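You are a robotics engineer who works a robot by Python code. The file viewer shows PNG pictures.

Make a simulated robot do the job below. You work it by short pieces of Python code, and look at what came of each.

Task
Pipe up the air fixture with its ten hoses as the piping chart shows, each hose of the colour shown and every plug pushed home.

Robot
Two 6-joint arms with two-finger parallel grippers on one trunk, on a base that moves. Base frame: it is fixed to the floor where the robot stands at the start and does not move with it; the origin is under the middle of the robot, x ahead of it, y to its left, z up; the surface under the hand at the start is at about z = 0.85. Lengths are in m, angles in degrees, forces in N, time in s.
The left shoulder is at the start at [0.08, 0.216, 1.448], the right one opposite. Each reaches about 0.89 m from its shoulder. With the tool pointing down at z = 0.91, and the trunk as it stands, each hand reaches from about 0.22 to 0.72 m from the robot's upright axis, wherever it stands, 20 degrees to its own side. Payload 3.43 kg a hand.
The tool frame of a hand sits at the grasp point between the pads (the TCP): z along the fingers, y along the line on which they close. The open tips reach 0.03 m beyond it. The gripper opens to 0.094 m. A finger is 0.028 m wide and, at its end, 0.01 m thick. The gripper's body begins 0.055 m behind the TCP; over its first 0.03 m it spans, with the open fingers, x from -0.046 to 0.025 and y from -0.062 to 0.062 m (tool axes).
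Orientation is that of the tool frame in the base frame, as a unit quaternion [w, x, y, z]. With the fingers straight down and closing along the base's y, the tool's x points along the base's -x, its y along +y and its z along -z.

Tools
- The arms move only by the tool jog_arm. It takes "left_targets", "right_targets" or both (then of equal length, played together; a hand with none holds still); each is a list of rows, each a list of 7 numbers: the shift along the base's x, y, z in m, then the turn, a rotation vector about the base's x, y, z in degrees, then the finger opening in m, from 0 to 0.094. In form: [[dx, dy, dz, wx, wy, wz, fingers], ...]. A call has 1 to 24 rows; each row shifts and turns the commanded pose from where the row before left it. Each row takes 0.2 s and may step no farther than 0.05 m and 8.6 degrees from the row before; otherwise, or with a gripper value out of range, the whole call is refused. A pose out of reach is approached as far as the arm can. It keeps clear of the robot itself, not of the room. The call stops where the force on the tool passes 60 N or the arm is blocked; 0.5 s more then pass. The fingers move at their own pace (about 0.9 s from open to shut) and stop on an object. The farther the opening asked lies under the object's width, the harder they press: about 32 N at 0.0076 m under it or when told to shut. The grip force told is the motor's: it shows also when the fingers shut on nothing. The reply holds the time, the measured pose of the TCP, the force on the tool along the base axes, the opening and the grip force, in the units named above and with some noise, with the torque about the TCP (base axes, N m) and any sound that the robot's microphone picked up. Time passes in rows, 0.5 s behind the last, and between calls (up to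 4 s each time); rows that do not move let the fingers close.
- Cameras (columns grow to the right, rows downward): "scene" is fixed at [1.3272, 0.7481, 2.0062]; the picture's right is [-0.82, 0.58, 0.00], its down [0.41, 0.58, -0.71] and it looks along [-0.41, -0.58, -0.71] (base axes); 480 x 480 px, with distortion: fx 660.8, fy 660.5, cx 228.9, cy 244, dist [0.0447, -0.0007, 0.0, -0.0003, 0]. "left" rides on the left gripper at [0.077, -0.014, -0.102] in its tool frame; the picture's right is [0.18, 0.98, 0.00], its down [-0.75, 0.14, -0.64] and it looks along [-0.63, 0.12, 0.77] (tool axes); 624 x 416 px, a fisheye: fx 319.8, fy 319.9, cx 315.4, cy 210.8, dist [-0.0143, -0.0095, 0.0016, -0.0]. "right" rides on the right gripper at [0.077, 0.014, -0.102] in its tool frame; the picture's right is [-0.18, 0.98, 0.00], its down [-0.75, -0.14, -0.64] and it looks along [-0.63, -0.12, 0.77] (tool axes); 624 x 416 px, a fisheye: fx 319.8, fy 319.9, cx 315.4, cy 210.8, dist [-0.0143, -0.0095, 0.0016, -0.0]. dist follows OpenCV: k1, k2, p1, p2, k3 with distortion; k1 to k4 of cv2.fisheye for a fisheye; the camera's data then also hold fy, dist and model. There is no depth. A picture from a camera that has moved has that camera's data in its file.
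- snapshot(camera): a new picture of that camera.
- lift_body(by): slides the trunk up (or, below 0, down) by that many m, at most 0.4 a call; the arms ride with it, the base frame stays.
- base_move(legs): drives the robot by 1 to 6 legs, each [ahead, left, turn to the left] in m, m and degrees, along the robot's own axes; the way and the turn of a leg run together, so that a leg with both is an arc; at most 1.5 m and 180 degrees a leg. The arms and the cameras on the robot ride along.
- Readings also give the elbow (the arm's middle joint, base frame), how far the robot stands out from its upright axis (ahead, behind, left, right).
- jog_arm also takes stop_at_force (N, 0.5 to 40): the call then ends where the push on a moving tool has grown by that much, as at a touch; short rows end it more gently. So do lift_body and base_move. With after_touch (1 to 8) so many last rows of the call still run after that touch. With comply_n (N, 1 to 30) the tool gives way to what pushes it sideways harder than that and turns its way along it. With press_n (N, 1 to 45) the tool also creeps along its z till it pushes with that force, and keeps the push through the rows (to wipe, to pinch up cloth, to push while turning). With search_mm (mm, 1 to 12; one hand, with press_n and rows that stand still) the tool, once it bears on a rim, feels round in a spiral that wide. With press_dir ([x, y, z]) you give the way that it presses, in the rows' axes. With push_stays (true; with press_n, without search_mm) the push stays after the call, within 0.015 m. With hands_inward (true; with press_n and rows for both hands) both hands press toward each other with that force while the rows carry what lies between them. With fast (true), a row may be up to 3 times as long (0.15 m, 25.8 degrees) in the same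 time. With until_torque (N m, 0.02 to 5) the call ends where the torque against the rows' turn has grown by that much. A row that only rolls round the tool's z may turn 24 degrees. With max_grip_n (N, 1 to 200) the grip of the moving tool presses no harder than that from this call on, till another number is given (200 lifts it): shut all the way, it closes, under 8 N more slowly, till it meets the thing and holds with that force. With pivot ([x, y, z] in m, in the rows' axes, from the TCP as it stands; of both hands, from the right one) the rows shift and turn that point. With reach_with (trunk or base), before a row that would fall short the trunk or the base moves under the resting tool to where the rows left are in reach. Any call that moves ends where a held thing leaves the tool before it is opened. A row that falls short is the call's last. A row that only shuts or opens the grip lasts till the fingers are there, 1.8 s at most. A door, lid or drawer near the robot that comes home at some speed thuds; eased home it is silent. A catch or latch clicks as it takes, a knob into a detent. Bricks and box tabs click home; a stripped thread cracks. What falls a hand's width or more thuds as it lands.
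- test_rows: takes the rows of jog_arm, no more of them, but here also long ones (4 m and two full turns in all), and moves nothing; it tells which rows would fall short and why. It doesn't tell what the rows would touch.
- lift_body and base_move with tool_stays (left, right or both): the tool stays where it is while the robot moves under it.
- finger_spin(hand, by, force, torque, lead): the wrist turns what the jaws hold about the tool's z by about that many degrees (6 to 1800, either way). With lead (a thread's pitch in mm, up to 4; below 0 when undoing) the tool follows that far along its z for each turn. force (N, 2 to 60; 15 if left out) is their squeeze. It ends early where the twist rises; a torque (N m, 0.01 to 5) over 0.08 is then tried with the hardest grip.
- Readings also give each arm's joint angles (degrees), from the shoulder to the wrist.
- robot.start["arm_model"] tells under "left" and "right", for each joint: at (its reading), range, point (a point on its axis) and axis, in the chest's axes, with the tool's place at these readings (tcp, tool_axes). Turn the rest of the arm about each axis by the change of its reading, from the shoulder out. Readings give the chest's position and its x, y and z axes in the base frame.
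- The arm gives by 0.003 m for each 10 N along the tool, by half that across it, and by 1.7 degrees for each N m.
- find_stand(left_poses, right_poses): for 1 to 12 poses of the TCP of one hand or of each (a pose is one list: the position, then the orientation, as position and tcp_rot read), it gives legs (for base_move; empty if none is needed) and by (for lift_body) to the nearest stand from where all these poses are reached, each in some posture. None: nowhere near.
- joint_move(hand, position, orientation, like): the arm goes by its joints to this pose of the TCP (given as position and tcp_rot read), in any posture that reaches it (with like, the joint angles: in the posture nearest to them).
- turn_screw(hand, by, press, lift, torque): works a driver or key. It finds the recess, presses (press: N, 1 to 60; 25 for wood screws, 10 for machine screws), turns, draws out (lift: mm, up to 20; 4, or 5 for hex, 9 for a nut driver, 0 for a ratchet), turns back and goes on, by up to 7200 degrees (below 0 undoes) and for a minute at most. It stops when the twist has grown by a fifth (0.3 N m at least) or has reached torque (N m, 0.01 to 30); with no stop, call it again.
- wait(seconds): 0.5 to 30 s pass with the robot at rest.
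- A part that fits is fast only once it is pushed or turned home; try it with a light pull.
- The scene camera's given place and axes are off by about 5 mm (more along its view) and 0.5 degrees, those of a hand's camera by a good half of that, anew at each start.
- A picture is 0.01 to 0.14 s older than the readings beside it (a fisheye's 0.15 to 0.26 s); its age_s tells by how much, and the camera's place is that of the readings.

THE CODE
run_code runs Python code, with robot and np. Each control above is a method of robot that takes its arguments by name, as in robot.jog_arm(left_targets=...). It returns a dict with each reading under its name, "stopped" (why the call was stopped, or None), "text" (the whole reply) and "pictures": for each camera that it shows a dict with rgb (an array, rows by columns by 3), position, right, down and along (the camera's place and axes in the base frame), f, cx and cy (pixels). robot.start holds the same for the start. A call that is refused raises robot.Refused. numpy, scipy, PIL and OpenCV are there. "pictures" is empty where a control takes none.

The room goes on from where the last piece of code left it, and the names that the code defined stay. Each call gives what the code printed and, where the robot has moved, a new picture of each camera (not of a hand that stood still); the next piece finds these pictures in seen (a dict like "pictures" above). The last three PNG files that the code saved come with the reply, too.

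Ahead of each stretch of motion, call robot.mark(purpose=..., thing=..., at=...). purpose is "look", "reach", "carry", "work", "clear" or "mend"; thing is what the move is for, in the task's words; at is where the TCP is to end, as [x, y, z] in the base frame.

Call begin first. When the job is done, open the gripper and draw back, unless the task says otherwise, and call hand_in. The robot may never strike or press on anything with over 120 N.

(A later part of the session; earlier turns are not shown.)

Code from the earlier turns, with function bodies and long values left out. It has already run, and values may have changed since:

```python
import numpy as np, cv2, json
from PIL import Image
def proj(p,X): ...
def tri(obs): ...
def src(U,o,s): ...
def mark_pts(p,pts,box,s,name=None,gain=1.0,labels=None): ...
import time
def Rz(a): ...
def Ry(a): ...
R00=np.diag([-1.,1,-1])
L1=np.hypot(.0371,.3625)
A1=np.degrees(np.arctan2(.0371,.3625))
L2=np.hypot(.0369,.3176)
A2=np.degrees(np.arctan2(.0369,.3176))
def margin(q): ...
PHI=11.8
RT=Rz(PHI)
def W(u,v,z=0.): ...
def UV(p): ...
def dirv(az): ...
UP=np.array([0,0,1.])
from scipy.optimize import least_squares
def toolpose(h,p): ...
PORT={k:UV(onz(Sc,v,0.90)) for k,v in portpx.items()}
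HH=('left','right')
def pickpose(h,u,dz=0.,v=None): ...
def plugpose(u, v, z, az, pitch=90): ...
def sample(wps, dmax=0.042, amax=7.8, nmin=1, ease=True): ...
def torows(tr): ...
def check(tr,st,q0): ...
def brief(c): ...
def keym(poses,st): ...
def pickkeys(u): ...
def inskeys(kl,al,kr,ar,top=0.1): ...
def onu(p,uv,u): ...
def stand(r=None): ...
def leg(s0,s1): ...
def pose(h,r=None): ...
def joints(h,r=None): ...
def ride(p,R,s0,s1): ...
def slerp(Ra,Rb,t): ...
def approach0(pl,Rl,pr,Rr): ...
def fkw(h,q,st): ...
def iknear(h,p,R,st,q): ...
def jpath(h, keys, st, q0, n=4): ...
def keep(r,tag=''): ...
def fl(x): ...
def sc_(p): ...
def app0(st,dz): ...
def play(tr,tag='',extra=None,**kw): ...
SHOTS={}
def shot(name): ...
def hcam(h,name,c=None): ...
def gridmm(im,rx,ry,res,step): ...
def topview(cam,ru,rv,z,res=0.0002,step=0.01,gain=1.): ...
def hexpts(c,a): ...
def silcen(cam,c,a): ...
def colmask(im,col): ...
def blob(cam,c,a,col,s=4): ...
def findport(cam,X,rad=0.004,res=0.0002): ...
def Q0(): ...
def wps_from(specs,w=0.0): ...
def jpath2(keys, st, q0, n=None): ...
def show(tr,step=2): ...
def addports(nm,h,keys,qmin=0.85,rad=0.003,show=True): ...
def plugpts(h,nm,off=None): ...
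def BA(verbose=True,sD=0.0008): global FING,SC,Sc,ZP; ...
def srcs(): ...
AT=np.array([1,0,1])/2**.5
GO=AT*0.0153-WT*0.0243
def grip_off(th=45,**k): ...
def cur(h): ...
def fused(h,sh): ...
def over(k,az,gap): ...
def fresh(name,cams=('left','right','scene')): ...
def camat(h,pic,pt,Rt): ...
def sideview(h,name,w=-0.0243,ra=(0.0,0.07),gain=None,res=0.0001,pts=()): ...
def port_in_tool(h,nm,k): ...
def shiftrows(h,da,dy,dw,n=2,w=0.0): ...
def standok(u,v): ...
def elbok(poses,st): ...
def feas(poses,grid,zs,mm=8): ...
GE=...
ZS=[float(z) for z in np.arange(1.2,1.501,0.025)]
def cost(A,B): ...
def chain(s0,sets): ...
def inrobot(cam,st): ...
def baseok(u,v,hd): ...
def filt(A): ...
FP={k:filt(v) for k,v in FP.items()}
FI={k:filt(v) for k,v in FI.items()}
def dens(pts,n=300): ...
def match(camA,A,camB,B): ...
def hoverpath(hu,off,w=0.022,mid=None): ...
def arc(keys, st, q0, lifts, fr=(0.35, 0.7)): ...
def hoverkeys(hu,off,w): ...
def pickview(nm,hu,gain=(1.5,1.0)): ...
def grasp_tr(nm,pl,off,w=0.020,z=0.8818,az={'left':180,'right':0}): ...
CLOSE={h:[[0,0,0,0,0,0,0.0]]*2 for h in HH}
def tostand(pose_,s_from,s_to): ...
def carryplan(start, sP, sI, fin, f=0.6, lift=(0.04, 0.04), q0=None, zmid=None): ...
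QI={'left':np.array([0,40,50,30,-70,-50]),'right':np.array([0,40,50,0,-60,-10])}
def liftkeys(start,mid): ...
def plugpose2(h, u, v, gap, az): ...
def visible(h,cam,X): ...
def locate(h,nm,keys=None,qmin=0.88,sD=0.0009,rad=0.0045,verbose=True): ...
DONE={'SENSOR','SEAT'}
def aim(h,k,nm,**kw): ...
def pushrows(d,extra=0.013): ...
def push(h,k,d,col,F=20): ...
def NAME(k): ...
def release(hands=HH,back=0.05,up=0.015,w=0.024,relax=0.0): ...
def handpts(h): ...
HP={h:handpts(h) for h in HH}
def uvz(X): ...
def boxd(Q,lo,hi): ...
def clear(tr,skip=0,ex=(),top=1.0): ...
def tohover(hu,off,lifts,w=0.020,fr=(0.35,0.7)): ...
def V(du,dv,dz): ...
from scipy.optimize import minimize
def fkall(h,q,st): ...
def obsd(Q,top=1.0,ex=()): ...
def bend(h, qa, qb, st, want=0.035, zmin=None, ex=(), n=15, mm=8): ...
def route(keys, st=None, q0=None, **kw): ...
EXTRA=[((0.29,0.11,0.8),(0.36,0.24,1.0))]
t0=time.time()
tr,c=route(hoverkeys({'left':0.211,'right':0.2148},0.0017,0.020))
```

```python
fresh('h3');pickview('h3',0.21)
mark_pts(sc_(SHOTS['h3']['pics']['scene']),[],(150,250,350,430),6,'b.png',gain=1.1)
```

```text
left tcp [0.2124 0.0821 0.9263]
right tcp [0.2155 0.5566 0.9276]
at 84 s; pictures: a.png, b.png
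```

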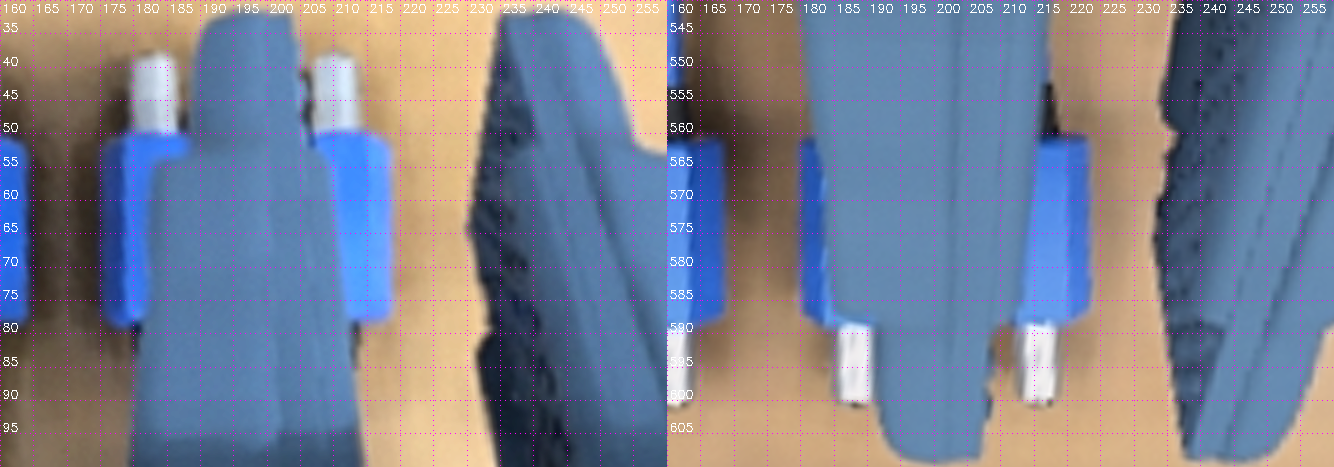

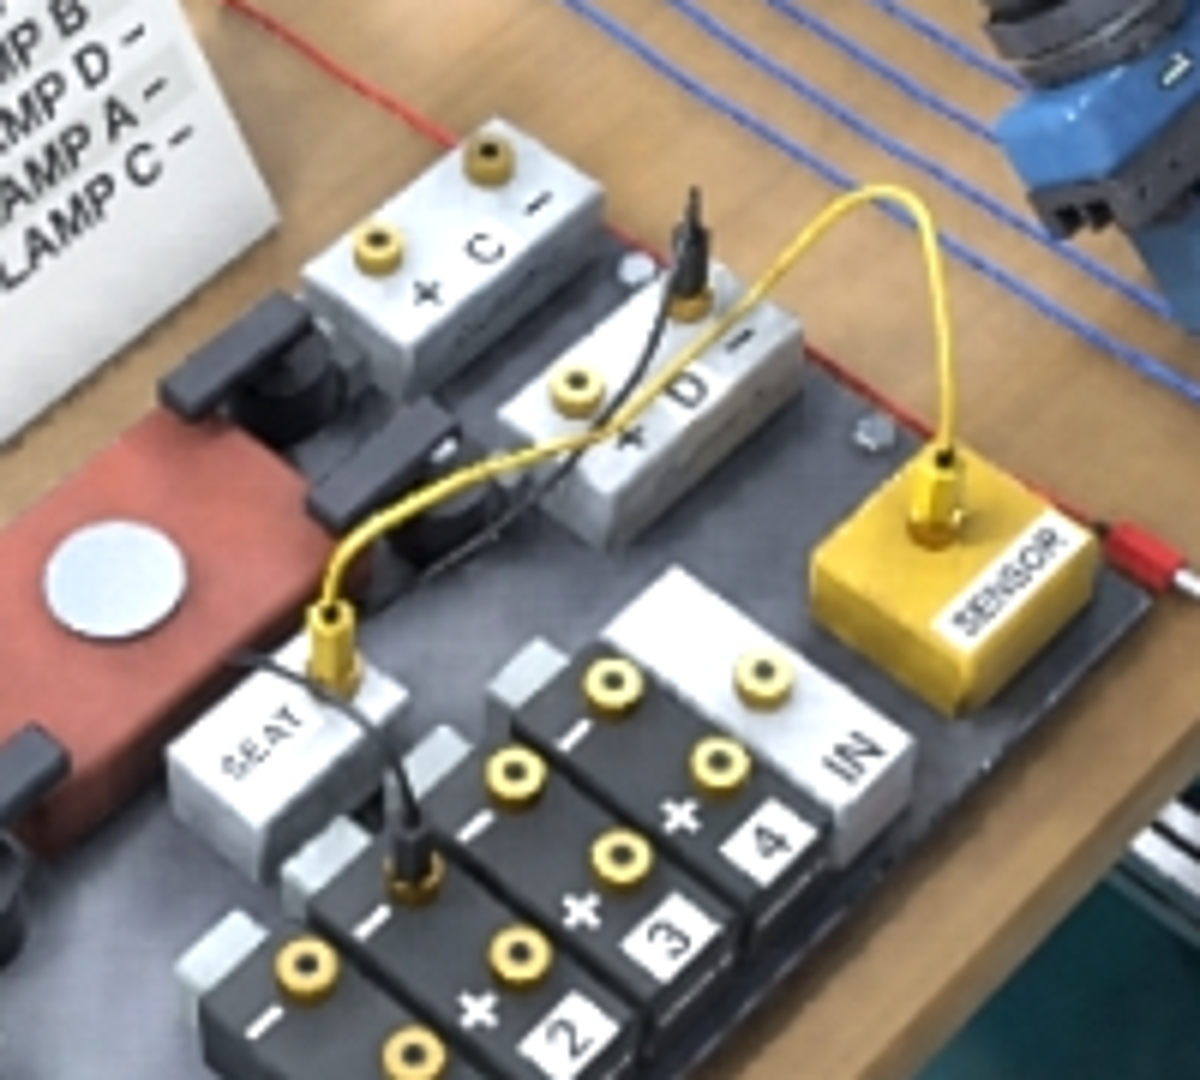

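```python
def veff(tl,tr_): return tl+0.0009+0.043-0.0153, tr_-0.0019-0.043+0.0153
vl,vr=veff(0.0380,0.6008)
g=grasp_tr('h3',{'left':(0.2103,vl),'right':(0.2150,vr)},0.0017)
start={h:(g[h][0][-1],g[h][1][-1].as_matrix()) for h in HH}
TIP={'left':(0.043,0.0002),'right':(0.043,-0.0005)}
st=stand();dzT=st[3]-1.30
fin={'left':plugpose2('left',*PORT['2+'][:2],0.014,50),'right':plugpose2('right',PORT['D+'][0]+0.014,PORT['D+'][1]+0.017,0.014,130)}
def carrykeys(start,end):
    return {h:[start[h]+(0.,),(start[h][0]+UP*0.045+(dirv(0) if h=='left' else -dirv(0))*0.008,start[h][1],0.),end[h]+(0.,)] for h in HH}
zm=lambda t,q: min(0.90+0.42*t,1.085)
tr,c=route(carrykeys(start,{h:(fin[h][0]+UP*dzT,fin[h][1]) for h in HH}),zmin=zm)
print([margin(iknear(h,*plugpose2(h,*PORT[k][:2],-0.025,az),st[:3]+(1.30,),QI[h])) for h,k,az in(('left','2+',50),('right','D+',130))])
assert c['m']>4 and c['gap']>0.14
robot.mark(purpose='reach',thing='blue hose plugs',at=fl(g['left'][0][-1]))
r=play(g,'grasp',extra=CLOSE)
fresh('g3',HH);Image.fromarray(np.hstack([sideview(h,'g3',ra=(-0.01,0.05)) for h in HH])).save('b.png')
```

```text
22 {'m': np.float64(8.55), 'mm': {'left': np.float64(9.0), 'right': np.float64(22.0)}, 'jump': np.float64(10.33), 'gap': np.float64(0.09), 'elb': np.float64(1.1), 'sing': np.float64(66.12), 'qe': {'left': array([ 24.,  54.,  41.,  35., -67., -55.]), 'right': array([-29.,  43.,  64.,  20., -66., -27.])}}
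0 [0.212 0.067 0.858] [0.217 0.571 0.858] span 0.505
3 [0.236 0.075 0.954] [0.258 0.525 0.931] span 0.451
6 [0.272 0.071 1.048] [0.33  0.435 0.994] span 0.372
9 [0.345 0.078 1.098] [0.378 0.339 1.06 ] span 0.266
12 [0.453 0.097 1.085] [0.395 0.293 1.085] span 0.204
15 [0.512 0.104 1.086] [0.399 0.28  1.09 ] span 0.209
18 [0.55  0.096 1.11 ] [0.402 0.273 1.094] span 0.231
21 [0.58  0.097 1.103] [0.412 0.255 1.103] span 0.231
{'left': {'table': -0.014, 'fix': 0.05, 'chart': 0.258, 'plug': ('SENSOR', 0.075)}, 'right': {'table': -0.014, 'fix': 0.094, 'chart': 0.054, 'plug': ('D-', 0.085)}}
[np.float64(11.4955141943976), np.float64(42.45779670426502)]
Traceback (most recent call last):
  File "code78", line 14, in <module>
    assert c['m']>4 and c['gap']>0.14
           ^^^^^^^^^^^^^^^^^^^^^^^^^^
AssertionError
at 84 s; pictures: none, as the robot has not moved
```

```python
TT=np.linspace(0,1,6)[:,None]
def route2(keys,st=None,q0=None,hose=False,want=0.035,ex=(),n=13,mm=8,endsag=False):
    st=st or stand();q0=q0 or Q0();qa={};qb={}
    for h in HH:
        q=q0[h];qs=[]
        for p,R,w in keys[h]: q=iknear(h,p,R,st,q);qs.append(q)
        qa[h],qb[h]=qs[-2],qs[-1]
    t=np.linspace(0,1,n);B=np.array([np.sin(np.pi*t),np.sin(2*np.pi*t)]).T;cache={}
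    def arm(h,x):
        key=(h,x.tobytes())
        if key not in cache:
            Qs=qa[h]+(qb[h]-qa[h])*t[:,None]+B@x.reshape(2,6);F=[fkall(h,q,st) for q in Qs]
            d=obsd(uvz(np.concatenate([p+HP[h]@R.T for p,R,_,_ in F])),ex=ex).reshape(n,-1).min(1)
            cache[key]=dict(Q=Qs,d=d,m=np.array([margin(q) for q in Qs]),p=np.array([f[0] for f in F]),el=np.array([f[2] for f in F]),pc=uvz(np.array([p+R@GO for p,R,_,_ in F])),dn=np.array([-(R@AT)[2] for p,R,_,_ in F]),
              ln=np.array([np.r_[el+(wr-el)*TT,wr+(p-wr)*TT] for p,R,el,wr in F]))
        return cache[key]
    A0={h:arm(h,np.zeros(12)) for h in HH}
    need={h:np.minimum(want,np.minimum(A0[h]['d'][0]+0.15*t,A0[h]['d'][-1]+0.15*(1-t))) for h in HH};m0={h:min(mm,A0[h]['m'][0],A0[h]['m'][-1]) for h in HH}
    def sagpt(a,b):
        s=np.linalg.norm(a['pc']-b['pc'],axis=1)-0.043;sag=np.sqrt(np.maximum(0,3*s*(0.465-s)/8))-0.03*(a['dn']+b['dn']);m=(a['pc']+b['pc'])/2;m[:,2]-=sag;return m,s
    u0=(A0['left']['pc'][0,0]+A0['right']['pc'][0,0])/2
    def f(x):
        a,b=arm('left',x[:12]),arm('right',x[12:]);r=[0.02*x]
        for h,A in(('left',a),('right',b)):
            r+=[np.maximum(0,need[h]-A['d'])/0.01,np.maximum(0,m0[h]-A['m'])/2,np.maximum(0,1.0-A['el'][:,2])/0.01,np.diff(A['p'],axis=0).ravel()*14,np.diff(A['p'],2,axis=0).ravel()*40]
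        r.append(np.maximum(0,0.175-np.linalg.norm(a['ln'][:,:,None]-b['ln'][:,None],axis=3).min((1,2)))/0.005)
        if hose:
            m,s=sagpt(a,b);r.append(np.maximum(0,s-0.455)/0.003);r.append(np.maximum(0,0.16-s)/0.01)
            zr=np.where(m[:,0]>0.25,HZ[0],0.88);zr=0.88+(HZ[0]-0.88)*np.clip((m[:,0]-0.2)/0.09,0,1)
            zr=np.minimum(zr,m[-1,2]+0.3*(1-t))
            r.append(np.maximum(0,zr-m[:,2])/0.02*np.clip(np.abs(m[:,0]-u0)/0.03,0,1))
        return np.concatenate(r)
    x=least_squares(f,np.zeros(24),diff_step=None,x_scale=5.,max_nfev=40).x
    wp={h:keys[h][:-1]+[fkall(h,q,st)[:2]+(keys[h][-1][2],) for q in arm(h,xx)['Q'][1:-1]]+keys[h][-1:] for h,xx in(('left',x[:12]),('right',x[12:]))}
    if hose: print('hose bottom',np.round(sagpt(arm('left',x[:12]),arm('right',x[12:]))[0][::2][:,[0,2]],3).tolist())
    tr=sample(wp);c=check(tr,st,q0);print(len(tr[h][0]),brief(c));show(tr,3);print({h:{k:(float(v) if not isinstance(v,tuple) else (v[0],float(v[1]))) for k,v in d.items()} for h,d in clear(tr,skip=3 if hose else 0).items()});return tr,c
HZ=[0.99]
t0=time.time();tr,c=route2(carrykeys(start,{h:(fin[h][0]+UP*dzT,fin[h][1]) for h in HH}),hose=True);print(time.time()-t0)
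assert c['m']>4 and c['gap']>0.15
robot.mark(purpose='reach',thing='blue hose plugs',at=fl(g['left'][0][-1]))
r=play(g,'grasp',extra=CLOSE)
fresh('g3',HH);Image.fromarray(np.hstack([sideview(h,'g3',ra=(-0.01,0.05)) for h in HH])).save('b.png')
```

```text
hose bottom [[0.214, 0.846], [0.235, 0.928], [0.272, 0.975], [0.331, 0.989], [0.395, 0.99], [0.45, 0.995], [0.496, 1.023]]
22 {'m': np.float64(7.91), 'mm': {'left': np.float64(8.0), 'right': np.float64(10.0)}, 'jump': np.float64(10.3), 'gap': np.float64(0.17), 'elb': np.float64(1.09), 'sing': np.float64(66.12), 'qe': {'left': array([ 24.,  54.,  41.,  35., -67., -55.]), 'right': array([-29.,  43.,  64.,  20., -66., -27.])}}
0 [0.212 0.067 0.858] [0.217 0.571 0.858] span 0.505
3 [0.215 0.064 0.919] [0.229 0.557 0.926] span 0.494
6 [0.235 0.042 0.967] [0.263 0.539 0.986] span 0.497
9 [0.296 0.029 1.002] [0.304 0.509 1.033] span 0.481
12 [0.357 0.023 1.021] [0.334 0.477 1.055] span 0.456
15 [0.426 0.028 1.045] [0.364 0.425 1.075] span 0.403
18 [0.522 0.07  1.077] [0.399 0.324 1.092] span 0.283
21 [0.58  0.097 1.103] [0.412 0.255 1.103] span 0.231
{'left': {'table': 0.046, 'fix': 0.072, 'chart': 0.313, 'plug': ('SENSOR', 0.065)}, 'right': {'table': 0.054, 'fix': 0.135, 'chart': 0.045, 'plug': ('D-', 0.094)}}
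3.979996681213379
grasp t=86.1 stopped=None
  left uvz=[0.213  0.0811 0.8821] F=[0.4, -0.1, -1.1] w=0.0142 g=32.2 q=[ -5.  11.  73. -42. -99. -72.]
  right uvz=[0.2163 0.5559 0.8819] F=[-0.4, -0.5, 0.3] w=0.0145 g=31.5 q=[-25.  32.  40. -44. -84. -70.]
  stand=[-0.3098  0.2754 75.2249  1.4492]
  left_mean force: [-0.37, 0.18, -0.08]
  right_mean force: [0.19, -0.04, 0.43]
  left joints allow a turn about the tool's z of: [100.0, -240.0]
  right joints allow a turn about the tool's z of: [240.0, -100.0]
  stops so far: 1
at 86 s; pictures: scene, right, left, b.png
```

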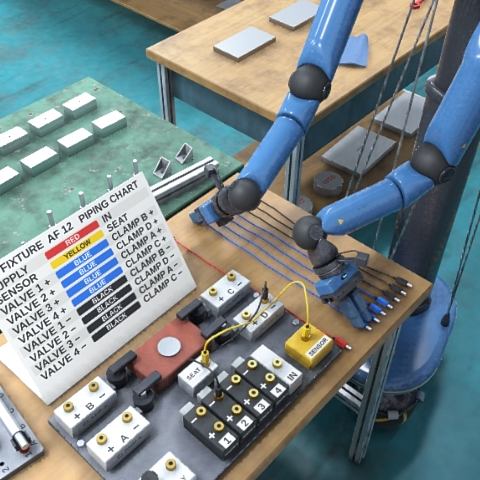

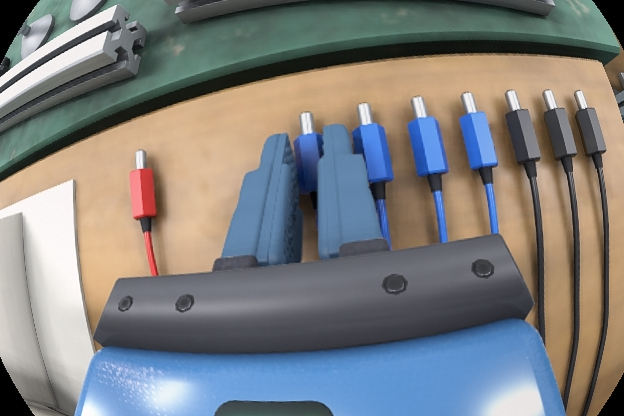

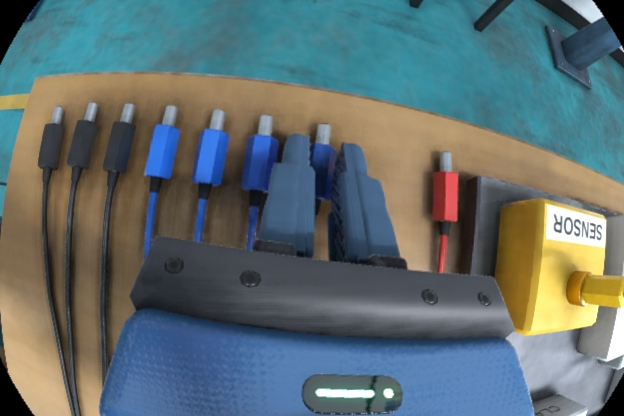

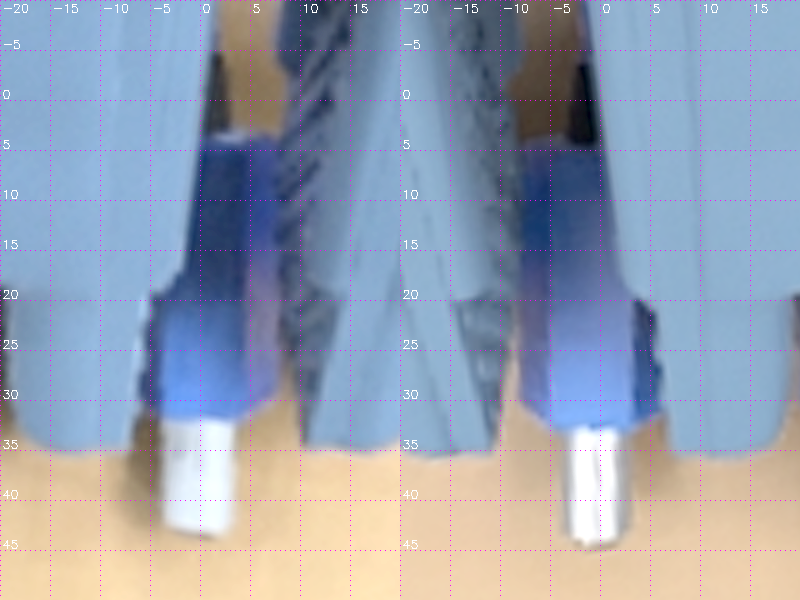

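```python
srcs_=None
def route2(keys,st=None,q0=None,hose=False,want=0.035,ex=(),n=13,mm=8):
    st=st or stand();q0=q0 or Q0();qa={};qb={}
    for h in HH:
        q=q0[h];qs=[]
        for p,R,w in keys[h]: q=iknear(h,p,R,st,q);qs.append(q)
        qa[h],qb[h]=qs[-2],qs[-1]
    t=np.linspace(0,1,n);B=np.array([np.sin(np.pi*t),np.sin(2*np.pi*t)]).T;cache={}
    def arm(h,x):
        key=(h,x.tobytes())
        if key not in cache:
            Qs=qa[h]+(qb[h]-qa[h])*t[:,None]+B@x.reshape(2,6);F=[fkall(h,q,st) for q in Qs]
            d=obsd(uvz(np.concatenate([p+HP[h]@R.T for p,R,_,_ in F])),ex=ex).reshape(n,-1).min(1)
            cache[key]=dict(Q=Qs,d=d,m=np.array([margin(q) for q in Qs]),p=np.array([f[0] for f in F]),el=np.array([f[2] for f in F]),pc=uvz(np.array([p+R@GO for p,R,_,_ in F])),dn=np.array([-(R@AT)[2] for p,R,_,_ in F]),
              ln=np.array([np.r_[el+(wr-el)*TT,wr+(p-wr)*TT] for p,R,el,wr in F]))
        return cache[key]
    A0={h:arm(h,np.zeros(12)) for h in HH}
    need={h:np.minimum(want,np.minimum(A0[h]['d'][0]+0.15*t,A0[h]['d'][-1]+0.15*(1-t))) for h in HH};m0={h:min(mm,A0[h]['m'][0],A0[h]['m'][-1]) for h in HH}
    def sagpt(a,b):
        s=np.linalg.norm(a['pc']-b['pc'],axis=1)-0.043;sag=np.sqrt(np.maximum(0,3*s*(0.465-s)/8))-0.03*(a['dn']+b['dn']);m=(a['pc']+b['pc'])/2;m[:,2]-=sag;return m,s
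    u0=(A0['left']['pc'][0,0]+A0['right']['pc'][0,0])/2
    def f(x):
        a,b=arm('left',x[:12]),arm('right',x[12:]);r=[0.02*x]
        for h,A in(('left',a),('right',b)):
            r+=[np.maximum(0,need[h]-A['d'])/0.01,np.maximum(0,m0[h]-A['m'])/2,np.maximum(0,1.0-A['el'][:,2])/0.01,np.diff(A['p'],axis=0).ravel()*14,np.diff(A['p'],2,axis=0).ravel()*40]
        r.append(np.maximum(0,0.175-np.linalg.norm(a['ln'][:,:,None]-b['ln'][:,None],axis=3).min((1,2)))/0.005)
        if hose:
            m,s=sagpt(a,b);r.append(np.maximum(0,s-(0.45-0.06*np.maximum(0,a['dn']+b['dn'])-0.06*t))/0.003);r.append(np.maximum(0,0.16-s)/0.01)
            zr=0.875+(HZ[0]-0.875)*np.clip((m[:,0]-0.2)/0.09,0,1)
            zr=np.minimum(zr,m[-1,2]+0.3*(1-t))
            r.append(np.maximum(0,zr-m[:,2])/0.02*np.clip(np.abs(m[:,0]-u0)/0.03,0,1))
        return np.concatenate(r)
    x=least_squares(f,np.zeros(24),x_scale=5.,max_nfev=40).x
    wp={h:keys[h][:-1]+[fkall(h,q,st)[:2]+(keys[h][-1][2],) for q in arm(h,xx)['Q'][1:-1]]+keys[h][-1:] for h,xx in(('left',x[:12]),('right',x[12:]))}
    if hose: print('hose bottom',np.round(sagpt(arm('left',x[:12]),arm('right',x[12:]))[0][::2][:,[0,2]],3).tolist())
    tr=sample(wp);c=check(tr,st,q0);print(len(tr[h][0]),brief(c));show(tr,3);print({h:{k:(float(v) if not isinstance(v,tuple) else (v[0],float(v[1]))) for k,v in d.items()} for h,d in clear(tr,skip=3 if hose else 0).items()});return tr,c
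TIP={'left':(0.0436,-0.0002),'right':(0.0446,-0.0005)};WOFF={'left':-0.0248,'right':-0.0246}
fin={'left':plugpose2('left',*PORT['2+'][:2],0.014,50),'right':plugpose2('right',PORT['D+'][0]+0.014,PORT['D+'][1]+0.017,0.014,130)}
tr,c=route2(carrykeys({h:cur(h) for h in HH},{h:(fin[h][0]+UP*dzT,fin[h][1]) for h in HH}),hose=True)
assert c['m']>4 and c['gap']>0.15
robot.mark(purpose='carry',thing='blue hose to VALVE 2 + and CLAMP D +',at=fl(fin['left'][0]))
r=play(tr,'carry')
```

```text
hose bottom [[0.215, 0.847], [0.236, 0.917], [0.268, 0.963], [0.329, 0.99], [0.4, 1.009], [0.456, 1.018], [0.496, 1.024]]
22 {'m': np.float64(7.63), 'mm': {'left': np.float64(8.0), 'right': np.float64(8.0)}, 'jump': np.float64(10.39), 'gap': np.float64(0.17), 'elb': np.float64(1.09), 'sing': np.float64(66.32), 'qe': {'left': array([ 24.,  55.,  41.,  35., -67., -55.]), 'right': array([-29.,  43.,  64.,  20., -66., -27.])}}
0 [0.213 0.066 0.858] [0.216 0.571 0.858] span 0.505
3 [0.222 0.068 0.943] [0.234 0.551 0.959] span 0.483
6 [0.258 0.057 1.026] [0.271 0.511 1.058] span 0.456
9 [0.317 0.056 1.054] [0.305 0.478 1.091] span 0.423
12 [0.382 0.056 1.071] [0.338 0.439 1.108] span 0.387
15 [0.458 0.062 1.087] [0.374 0.379 1.117] span 0.330
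18 [0.532 0.085 1.096] [0.401 0.304 1.112] span 0.256
21 [0.581 0.097 1.104] [0.412 0.255 1.105] span 0.231
{'left': {'table': 0.072, 'fix': 0.07, 'chart': 0.318, 'plug': ('SENSOR', 0.063)}, 'right': {'table': 0.085, 'fix': 0.135, 'chart': 0.082, 'plug': ('D-', 0.098)}}
carry t=90.8 stopped=None
  left uvz=[0.5613 0.0818 1.1181] F=[0.6, -0.5, -0.7] w=0.0142 g=32.0 q=[ 24.  54.  41.  35. -67. -54.]
  right uvz=[0.3947 0.2719 1.12  ] F=[-1.6, -0.6, -0.7] w=0.0145 g=32.1 q=[-28.  43.  64.  20. -66. -28.]
  stand=[-0.3096  0.2753 75.2252  1.4492]
  left joints allow a turn about the tool's z of: [110.0, -220.0]
  right joints allow a turn about the tool's z of: [200.0, -140.0]
  stops so far: 1
at 91 s; pictures: scene, right, left
```

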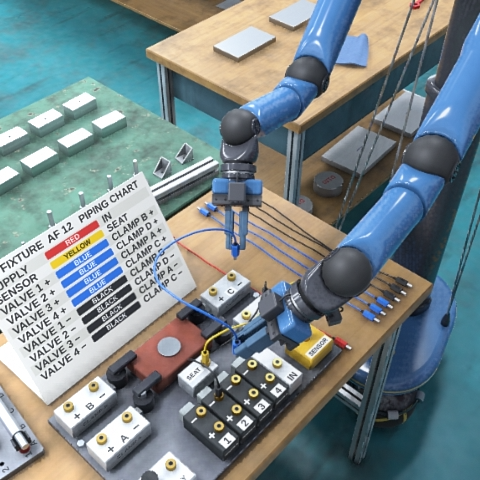

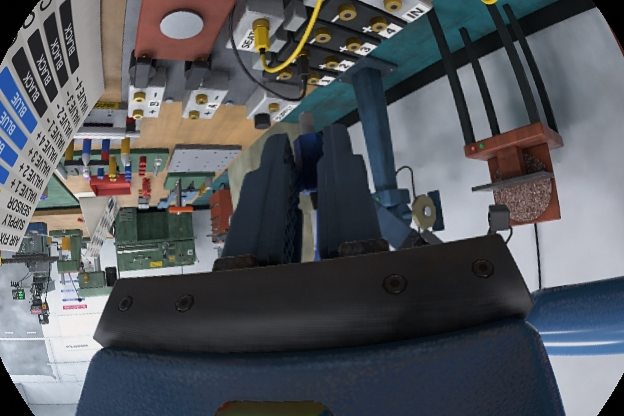

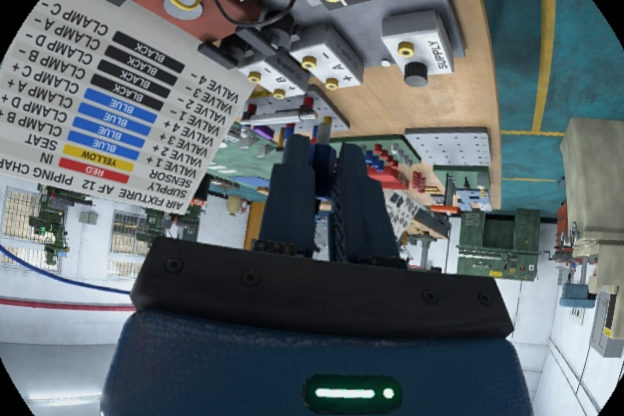

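```python
r=keep(robot.lift_body(by=-dzT),'trunk')
```

```text
trunk t=93.1 stopped=None
  left uvz=[0.5612 0.0819 0.97  ] F=[0.2, -1.1, 0.1] w=0.0142 g=32.2 q=[ 24.  54.  41.  35. -67. -55.]
  right uvz=[0.3942 0.2709 0.9712] F=[0.7, 0.6, 0.1] w=0.0145 g=32.0 q=[-28.  43.  63.  20. -66. -28.]
  stand=[-0.3101  0.2753 75.2191  1.3027]
  stops so far: 1
at 93 s; pictures: scene, right, left
```

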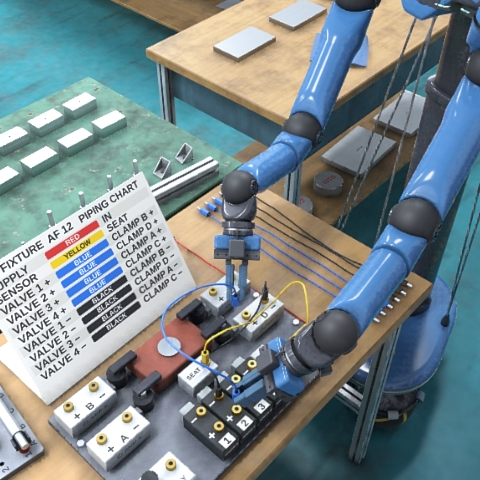

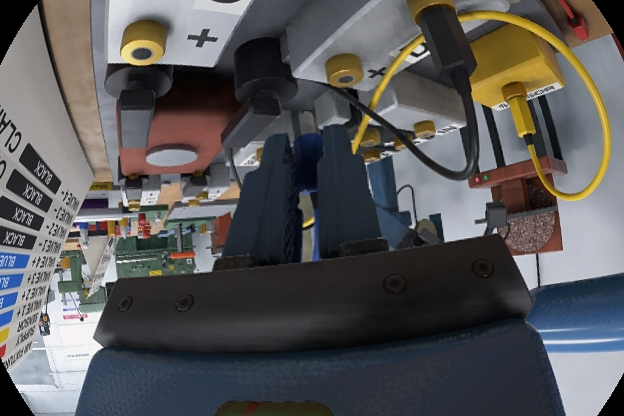

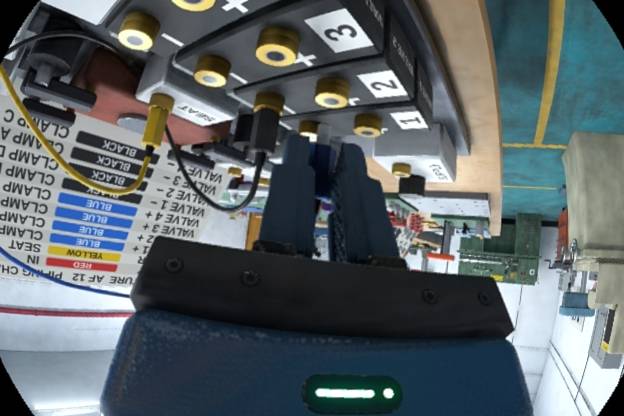

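```python
fresh('i10')
dl,Xl,_=aim('left','2+','i10');dr,Xr,_=aim('right','D+','i10')
Image.fromarray(sideview('left','i10',pts=[Xl])).save('a.png')
cr=hcam('right','i10');mark_pts(cr,[W(*PORT['D+'])+[0,0,z] for z in(0,0.02,0.04)],(240,30,480,250),5,'b.png',gain=1.3)
mark_pts(sc_(SHOTS['i10']['pics']['scene']),[W(*PORT['D+'])],(120,230,330,430),5,'c.png',gain=1.1)
```

```text
left ports [('4-', 0.97), ('3-', 0.94), ('3+', 0.97), ('2+', 0.96), ('1+', 0.93)] res [-0.3 -0.1  0.7  0.5  0.1 -0.  -0.8 -0.1  0.2 -0.1] d mm [-0.4 -0.6  0.1 -0.3  0.2  0.3]
   left 2+ tip->port (u,v,z) mm [  1.2  -1.3 -13.7] port a,y,w [ 57.3   1.5 -24.9] tilt [-0.2  0.4]
right ports [('C+', 0.95), ('D+', 0.97)] res [-0.  -0.   0.1  0. ] d mm [-0.8 -0.2  0.4  0.   0.1  0. ]
   right D+ tip->port (u,v,z) mm [-14.  -17.8 -14.9] port a,y,w [ 59.6  22.1 -25.3] tilt [-0.2  0.1]
at 93 s; pictures: a.png, b.png, c.png
```

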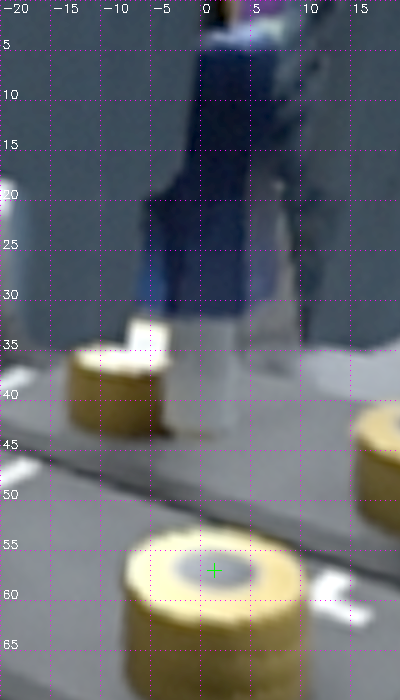

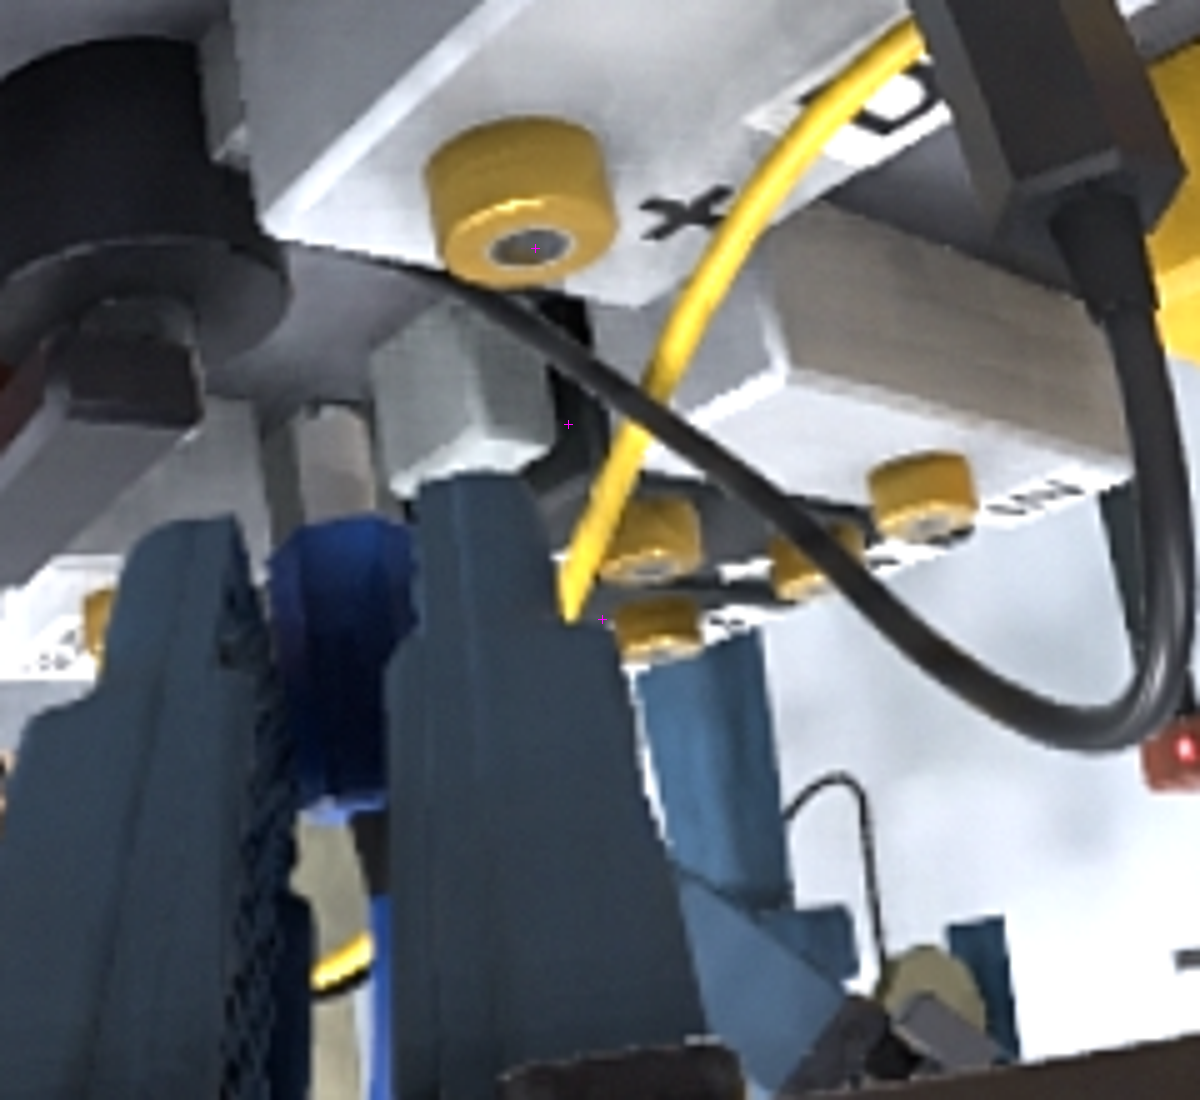

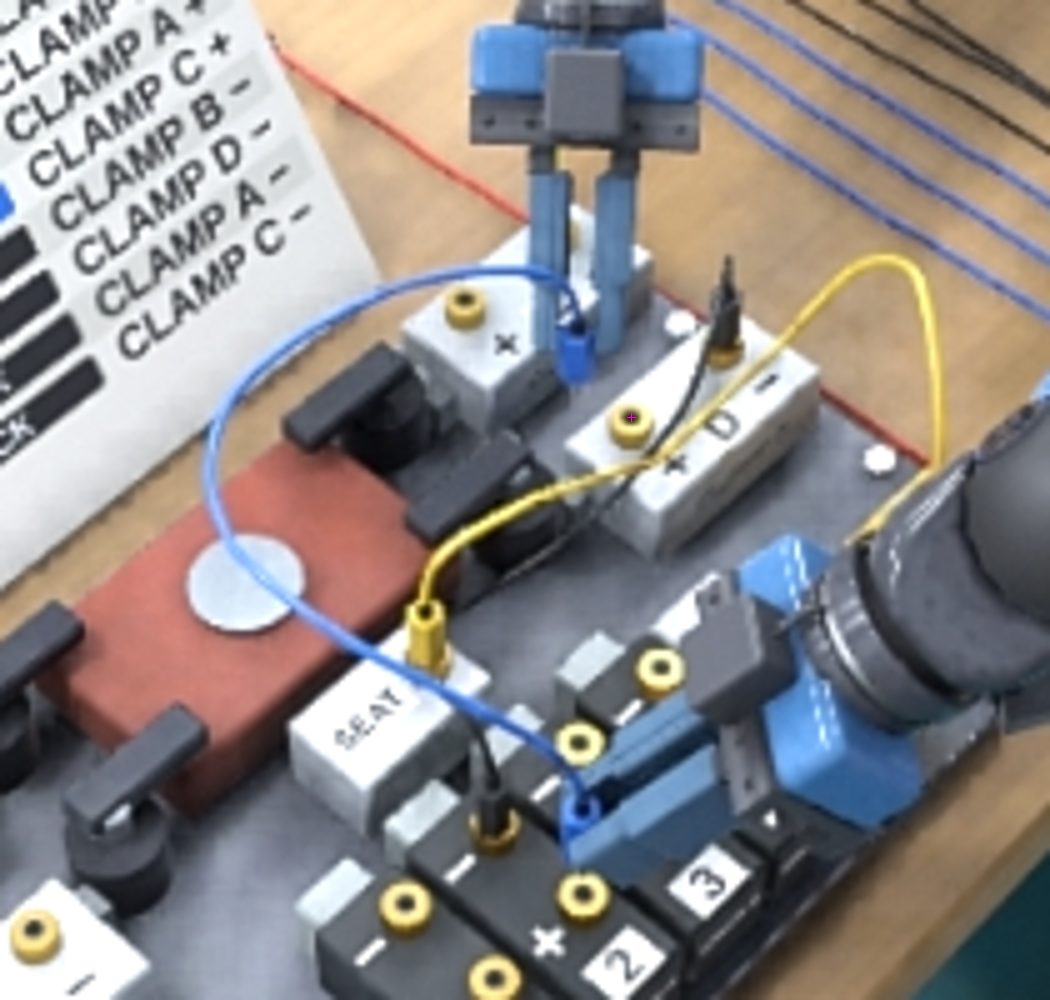

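```python
def other(h): return 'right' if h=='left' else 'left'
def push(h,k,d,col,F=21,d2=None,gap2=0.005):
    rows=pushrows(d);kw={h+'_targets':rows}
    if d2 is not None:
        n=len(rows);m=min(n,7);fz=np.r_[0.5,0.35,0.15,np.zeros(n-3)];fxy=np.r_[0.0,0.1,np.ones(m-3)*0.8/(m-3),0.1,np.zeros(n-m)]
        kw[other(h)+'_targets']=[list(map(float,[d2[0]*a,d2[1]*a,(d2[2]+gap2)*b,0,0,0,0.0])) for a,b in zip(fxy,fz)]
    robot.mark(purpose='work',thing='%s plug into %s'%(col,NAME(k)),at=fl(pose(h)[0]+d-UP*0.0122))
    r=keep(robot.jog_arm(**kw,stop_at_force=F),'push '+k)
    print('  home z',0.9122+TIP[h][0]-0.0122,'torque',r[h+'_wrist_torque'],'chest',r['chest axes'][2])
    if 'snap' in str(r.get('heard')): DONE.add(k)
    return r
r=push('left','2+',dl,'blue',d2=dr)
```

```text
push 2+ t=97.2 stopped=None
  left uvz=[0.5614 0.0804 0.9424] F=[-3.7, -1.7, 16.8] w=0.0142 g=32.1 q=[ 24.  57.  30.  39. -60. -61.]
  right uvz=[0.3803 0.2536 0.9612] F=[-0.4, 0.6, 0.5] w=0.0145 g=31.8 q=[-30.  41.  64.  19. -64. -26.]
  stand=[-0.3149  0.2759 75.2191  1.303 ]
  left joints allow a turn about the tool's z of: [110.0, -230.0]
  right joints allow a turn about the tool's z of: [190.0, -140.0]
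  heard: snap
  stops so far: 1
  home z 0.9436 torque [-0.24, -0.16, -0.08] chest [-0.0028, -0.0012, 1.0]
at 97 s; pictures: scene, right, left
```

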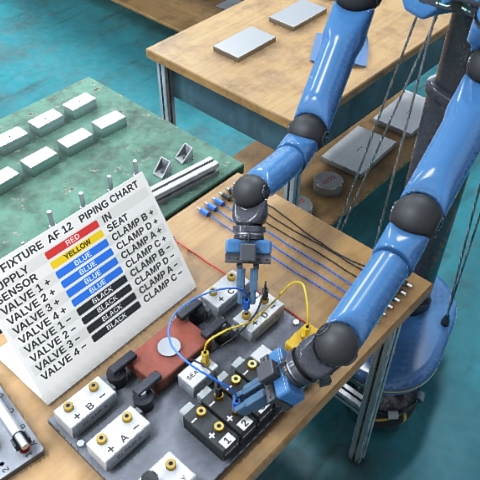

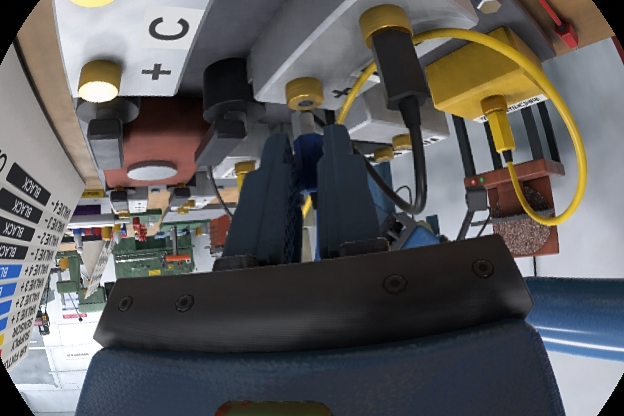

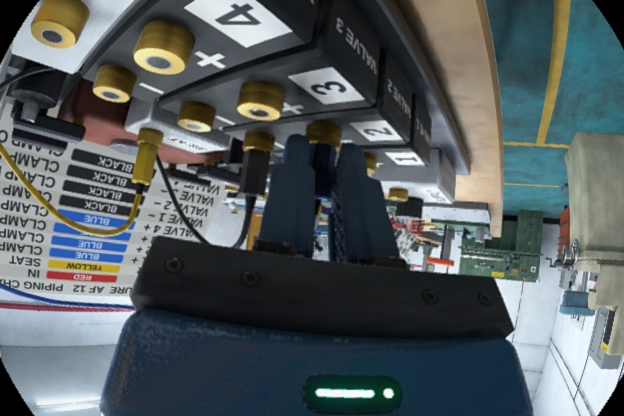

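```python
fresh('i11',HH)
dr,Xr,_=aim('right','D+','i11')
Image.fromarray(np.hstack([sideview('left','i11',ra=(0,0.07)),sideview('right','i11',pts=[Xr])])).save('a.png')
print(toolpose('right',SHOTS['i11']['pics']['right'])[0]-pose('right')[0])
```

```text
right ports [('D+', 0.92)] res [-0. -0.] d mm [ 0.  -0.3 -0.4 -0.   0.  -0. ]
   right D+ tip->port (u,v,z) mm [-1.  -0.5 -4.4] port a,y,w [ 49.    0.5 -24.2] tilt [0.  0.1]
[ 0.0003 -0.0004  0.0009]
at 97 s; pictures: a.png
```

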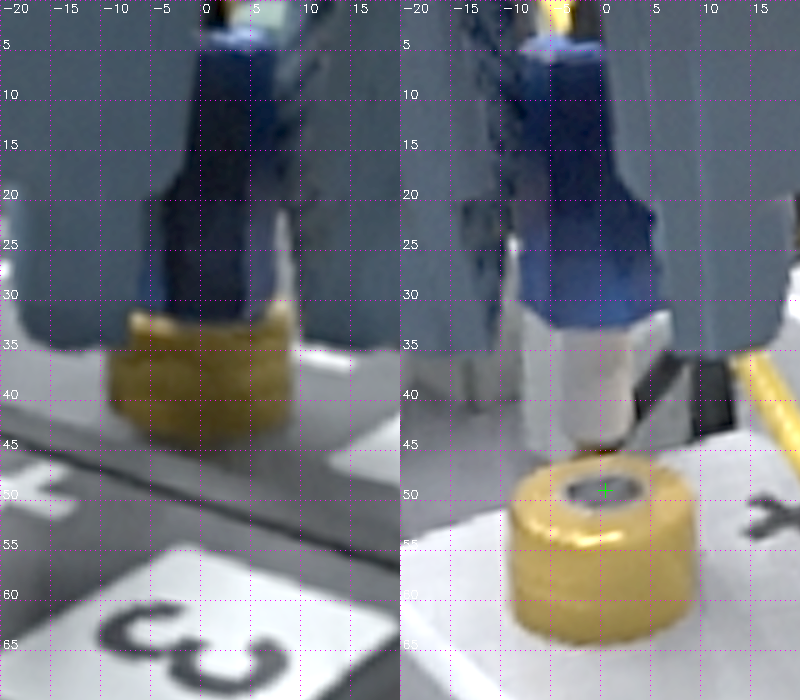

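```python
S_=sc_(SHOTS['i10']['pics']['scene']);cr=hcam('right','i10')
B=dens([src(u,(120,230),5) for u in[(715,330),(700,380),(680,418),(660,445),(620,490),(570,535),(500,582)]],200)
for u in[(330,255),(450,285),(560,345),(650,410),(800,540),(900,645)]:
    a=src(u,(240,30),5);res_=[tri([(cr,a),(S_,b)]) for b in B];i=int(np.argmin([np.linalg.norm(proj(S_,x[0])-b) for x,b in zip(res_,B)]));print(np.round((UV(res_[i][0])-PORT['D+'])*1000,1),res_[i][1])
```

```text
[ 49.8  -9.5 -27.5] [array([-0.,  0.]), array([0., 0.])]
[ 33.4 -15.7 -15.4] [array([ 0.1, -0. ]), array([-0., -0.])]
[ 21.5 -21.   -2.2] [array([ 0., -0.]), array([-0.,  0.])]
[ 12.7 -24.9   9.5] [array([ 0., -0.]), array([-0.,  0.])]
[ -1.4 -29.4  29.7] [array([-0.,  0.]), array([ 0., -0.])]
[-12.  -29.1  44.3] [array([-0.1, -0. ]), array([ 0., -0.])]
at 97 s; pictures: none, as the robot has not moved
```

```python
r=push('right','D+',dr*[0.85,0.85,1],'blue')
fresh('i12',('right',));Image.fromarray(sideview('right','i12',ra=(0,0.07))).save('a.png')
```

```text
push D+ t=99.7 stopped=None
  left uvz=[0.5612 0.0807 0.9423] F=[2.0, 0.4, 13.0] w=0.0142 g=32.3 q=[ 24.  57.  30.  39. -59. -62.]
  right uvz=[0.3796 0.2543 0.9424] F=[-2.0, -1.2, 15.7] w=0.0145 g=31.8 q=[-30.  40.  62.  20. -61. -28.]
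  stand=[-0.3163  0.2746 75.2134  1.3027]
  right joints allow a turn about the tool's z of: [200.0, -140.0]
  heard: snap
  stops so far: 1
  home z 0.9446 torque [0.26, -0.1, -0.04] chest [-0.0041, -0.0017, 1.0]
at 100 s; pictures: scene, right, a.png
```

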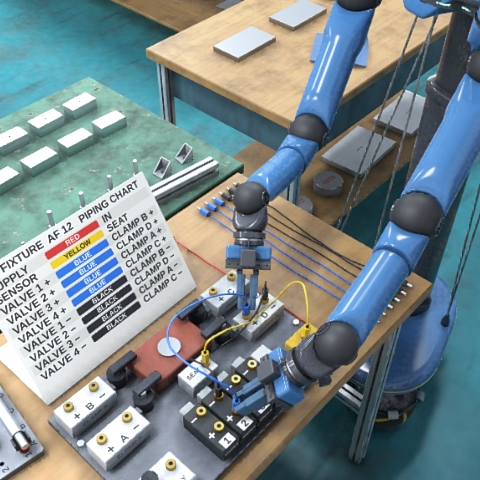

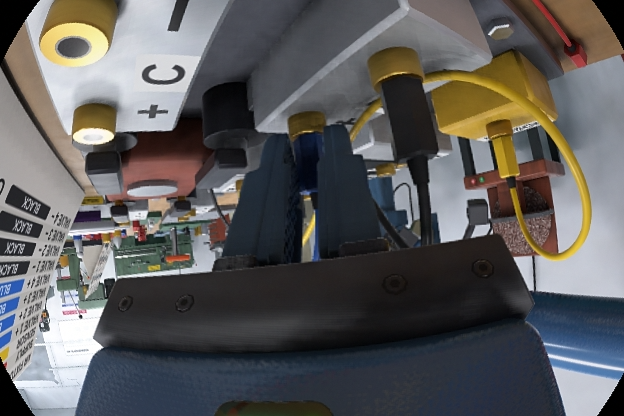

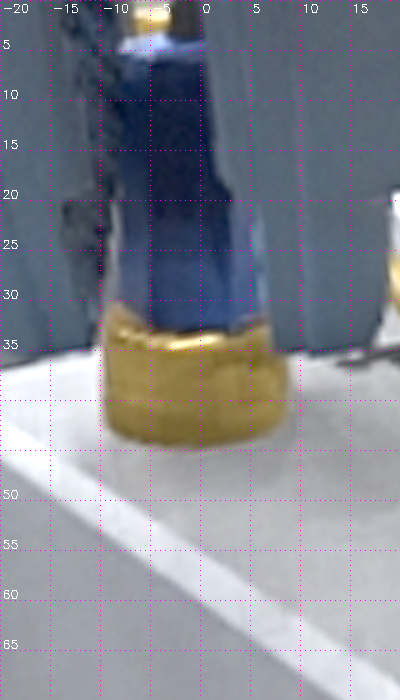

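```python
def release(hands=HH,back=0.05,up=0.015,w=0.024,relax=None):
    rows={}
    for h in hands:
        z=cur(h)[1][:,2];d=-z*back+UP*up;rl=(relax or {}).get(h,0.0)
        rows[h+'_targets']=[[0,0,rl,0,0,0,0.0],[0,0,0,0,0,0,w]]+[list(map(float,np.r_[d*f,0,0,0,w])) for f in(0.25,0.45,0.3)]
    return rows
def letgo(what,relax,**kw):
    robot.mark(purpose='clear',thing=what,at=fl(pose('left')[0]-0.05*pose('left')[1][:,2]+UP*0.015))
    return keep(robot.jog_arm(**release(relax=relax,**kw)),'release')
r=letgo('blue hose',{'left':0.011,'right':0.011})
GE=[s for s in GE if baseok(*s)]
FP[0.049]=feas(pickkeys(0.049),GE,ZS)
for al,ar in((25,110),(35,100),(40,100)):
    FI['4-']=feas(inskeys('4-',al,'C-',ar,0.03),GE,ZS)
    for mm in(8,11):
        F=lambda A:A[A[:,4]>=mm]
        print(al,ar,mm,*chain(stand(),[F(FP[0.049]),F(FI['4-'])]))
```

```text
release t=102.5 stopped=None
  left uvz=[0.534  0.0573 0.99  ] F=[0.3, 0.8, 0.1] w=0.0233 g=0.0 q=[ 26.  49.  56.  35. -76. -51.]
  right uvz=[0.3506 0.2755 0.9931] F=[-0.7, 0.1, -0.1] w=0.0235 g=0.1 q=[-29.  36.  80.  18. -74. -24.]
  stand=[-0.3113  0.2749 75.2191  1.3032]
  left joints allow a turn about the tool's z of: [120.0, -220.0]
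  right joints allow a turn about the tool's z of: [190.0, -140.0]
  stops so far: 1
25 110 8 [[-0.335   0.275  60.      1.475   8.4616]
 [-0.335   0.275  60.      1.4    18.1424]] 0.49433602523340764
25 110 11 [[-0.335   0.275  60.      1.5    11.7348]
 [-0.335   0.275  60.      1.4    18.1424]] 0.5312430533028734
35 100 8 [[-0.335   0.275  60.      1.475   8.4616]
 [-0.335   0.275  60.      1.45   14.9762]] 0.4564314193744973
35 100 11 [[-0.335   0.275  60.      1.5    11.7348]
 [-0.335   0.275  60.      1.45   14.9762]] 0.4933384474439632
40 100 8 [[-0.335   0.275  60.      1.475   8.4616]
 [-0.335   0.275  60.      1.45   14.9762]] 0.4564314193744973
40 100 11 [[-0.335   0.275  60.      1.5    11.7348]
 [-0.335   0.275  60.      1.45   14.9762]] 0.4933384474439632
at 102 s; pictures: scene, right, left
```

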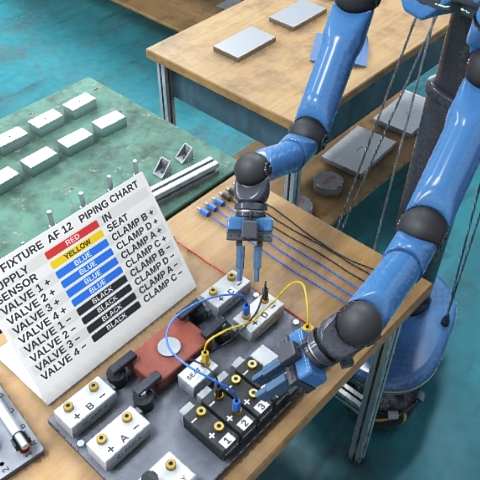

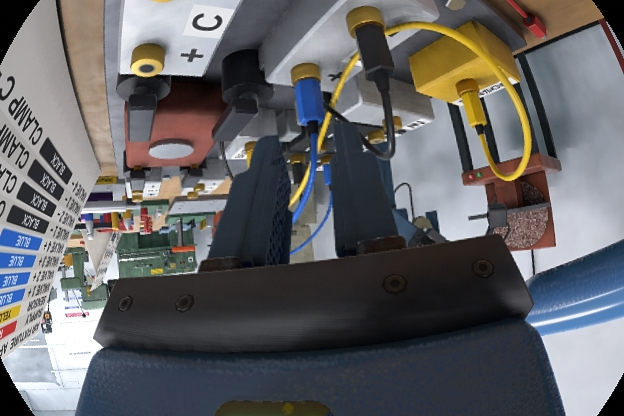

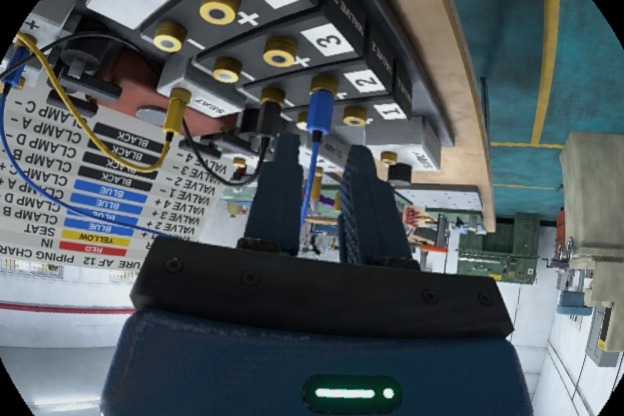

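```python
st=stand()
for z in(1.47,1.5,1.505): print(z,[round(keym([k],st[:3]+(z,)),1) for k in pickkeys(0.049)])
for z in(1.25,1.3,1.33,1.36,1.39): print(z,[[round(keym([k],st[:3]+(z,)),1) for k in inskeys('4-',al,'C-',110,0.04)] for al in(25,35)])
```

```text
1.47 [np.float64(9.7), np.float64(2.8), np.float64(20.5), np.float64(13.8)]
1.5 [np.float64(14.0), np.float64(6.9), np.float64(24.8), np.float64(17.8)]
1.505 [np.float64(14.7), np.float64(7.6), np.float64(25.6), np.float64(18.5)]
1.25 [[np.float64(23.3), np.float64(20.5), np.float64(36.7), np.float64(32.6)], [np.float64(26.7), np.float64(23.7), np.float64(36.7), np.float64(32.6)]]
1.3 [[np.float64(29.0), np.float64(25.8), np.float64(44.4), np.float64(40.2)], [np.float64(32.5), np.float64(29.3), np.float64(44.4), np.float64(40.2)]]
1.33 [[np.float64(29.6), np.float64(29.4), np.float64(49.2), np.float64(44.9)], [np.float64(36.3), np.float64(32.9), np.float64(49.2), np.float64(44.9)]]
1.36 [[np.float64(22.7), np.float64(29.0), np.float64(54.2), np.float64(49.7)], [np.float64(36.0), np.float64(36.7), np.float64(54.2), np.float64(49.7)]]
1.39 [[np.float64(12.7), np.float64(21.9), np.float64(59.3), np.float64(54.7)], [np.float64(29.4), np.float64(35.4), np.float64(59.3), np.float64(54.7)]]
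at 102 s; pictures: none, as the robot has not moved
```

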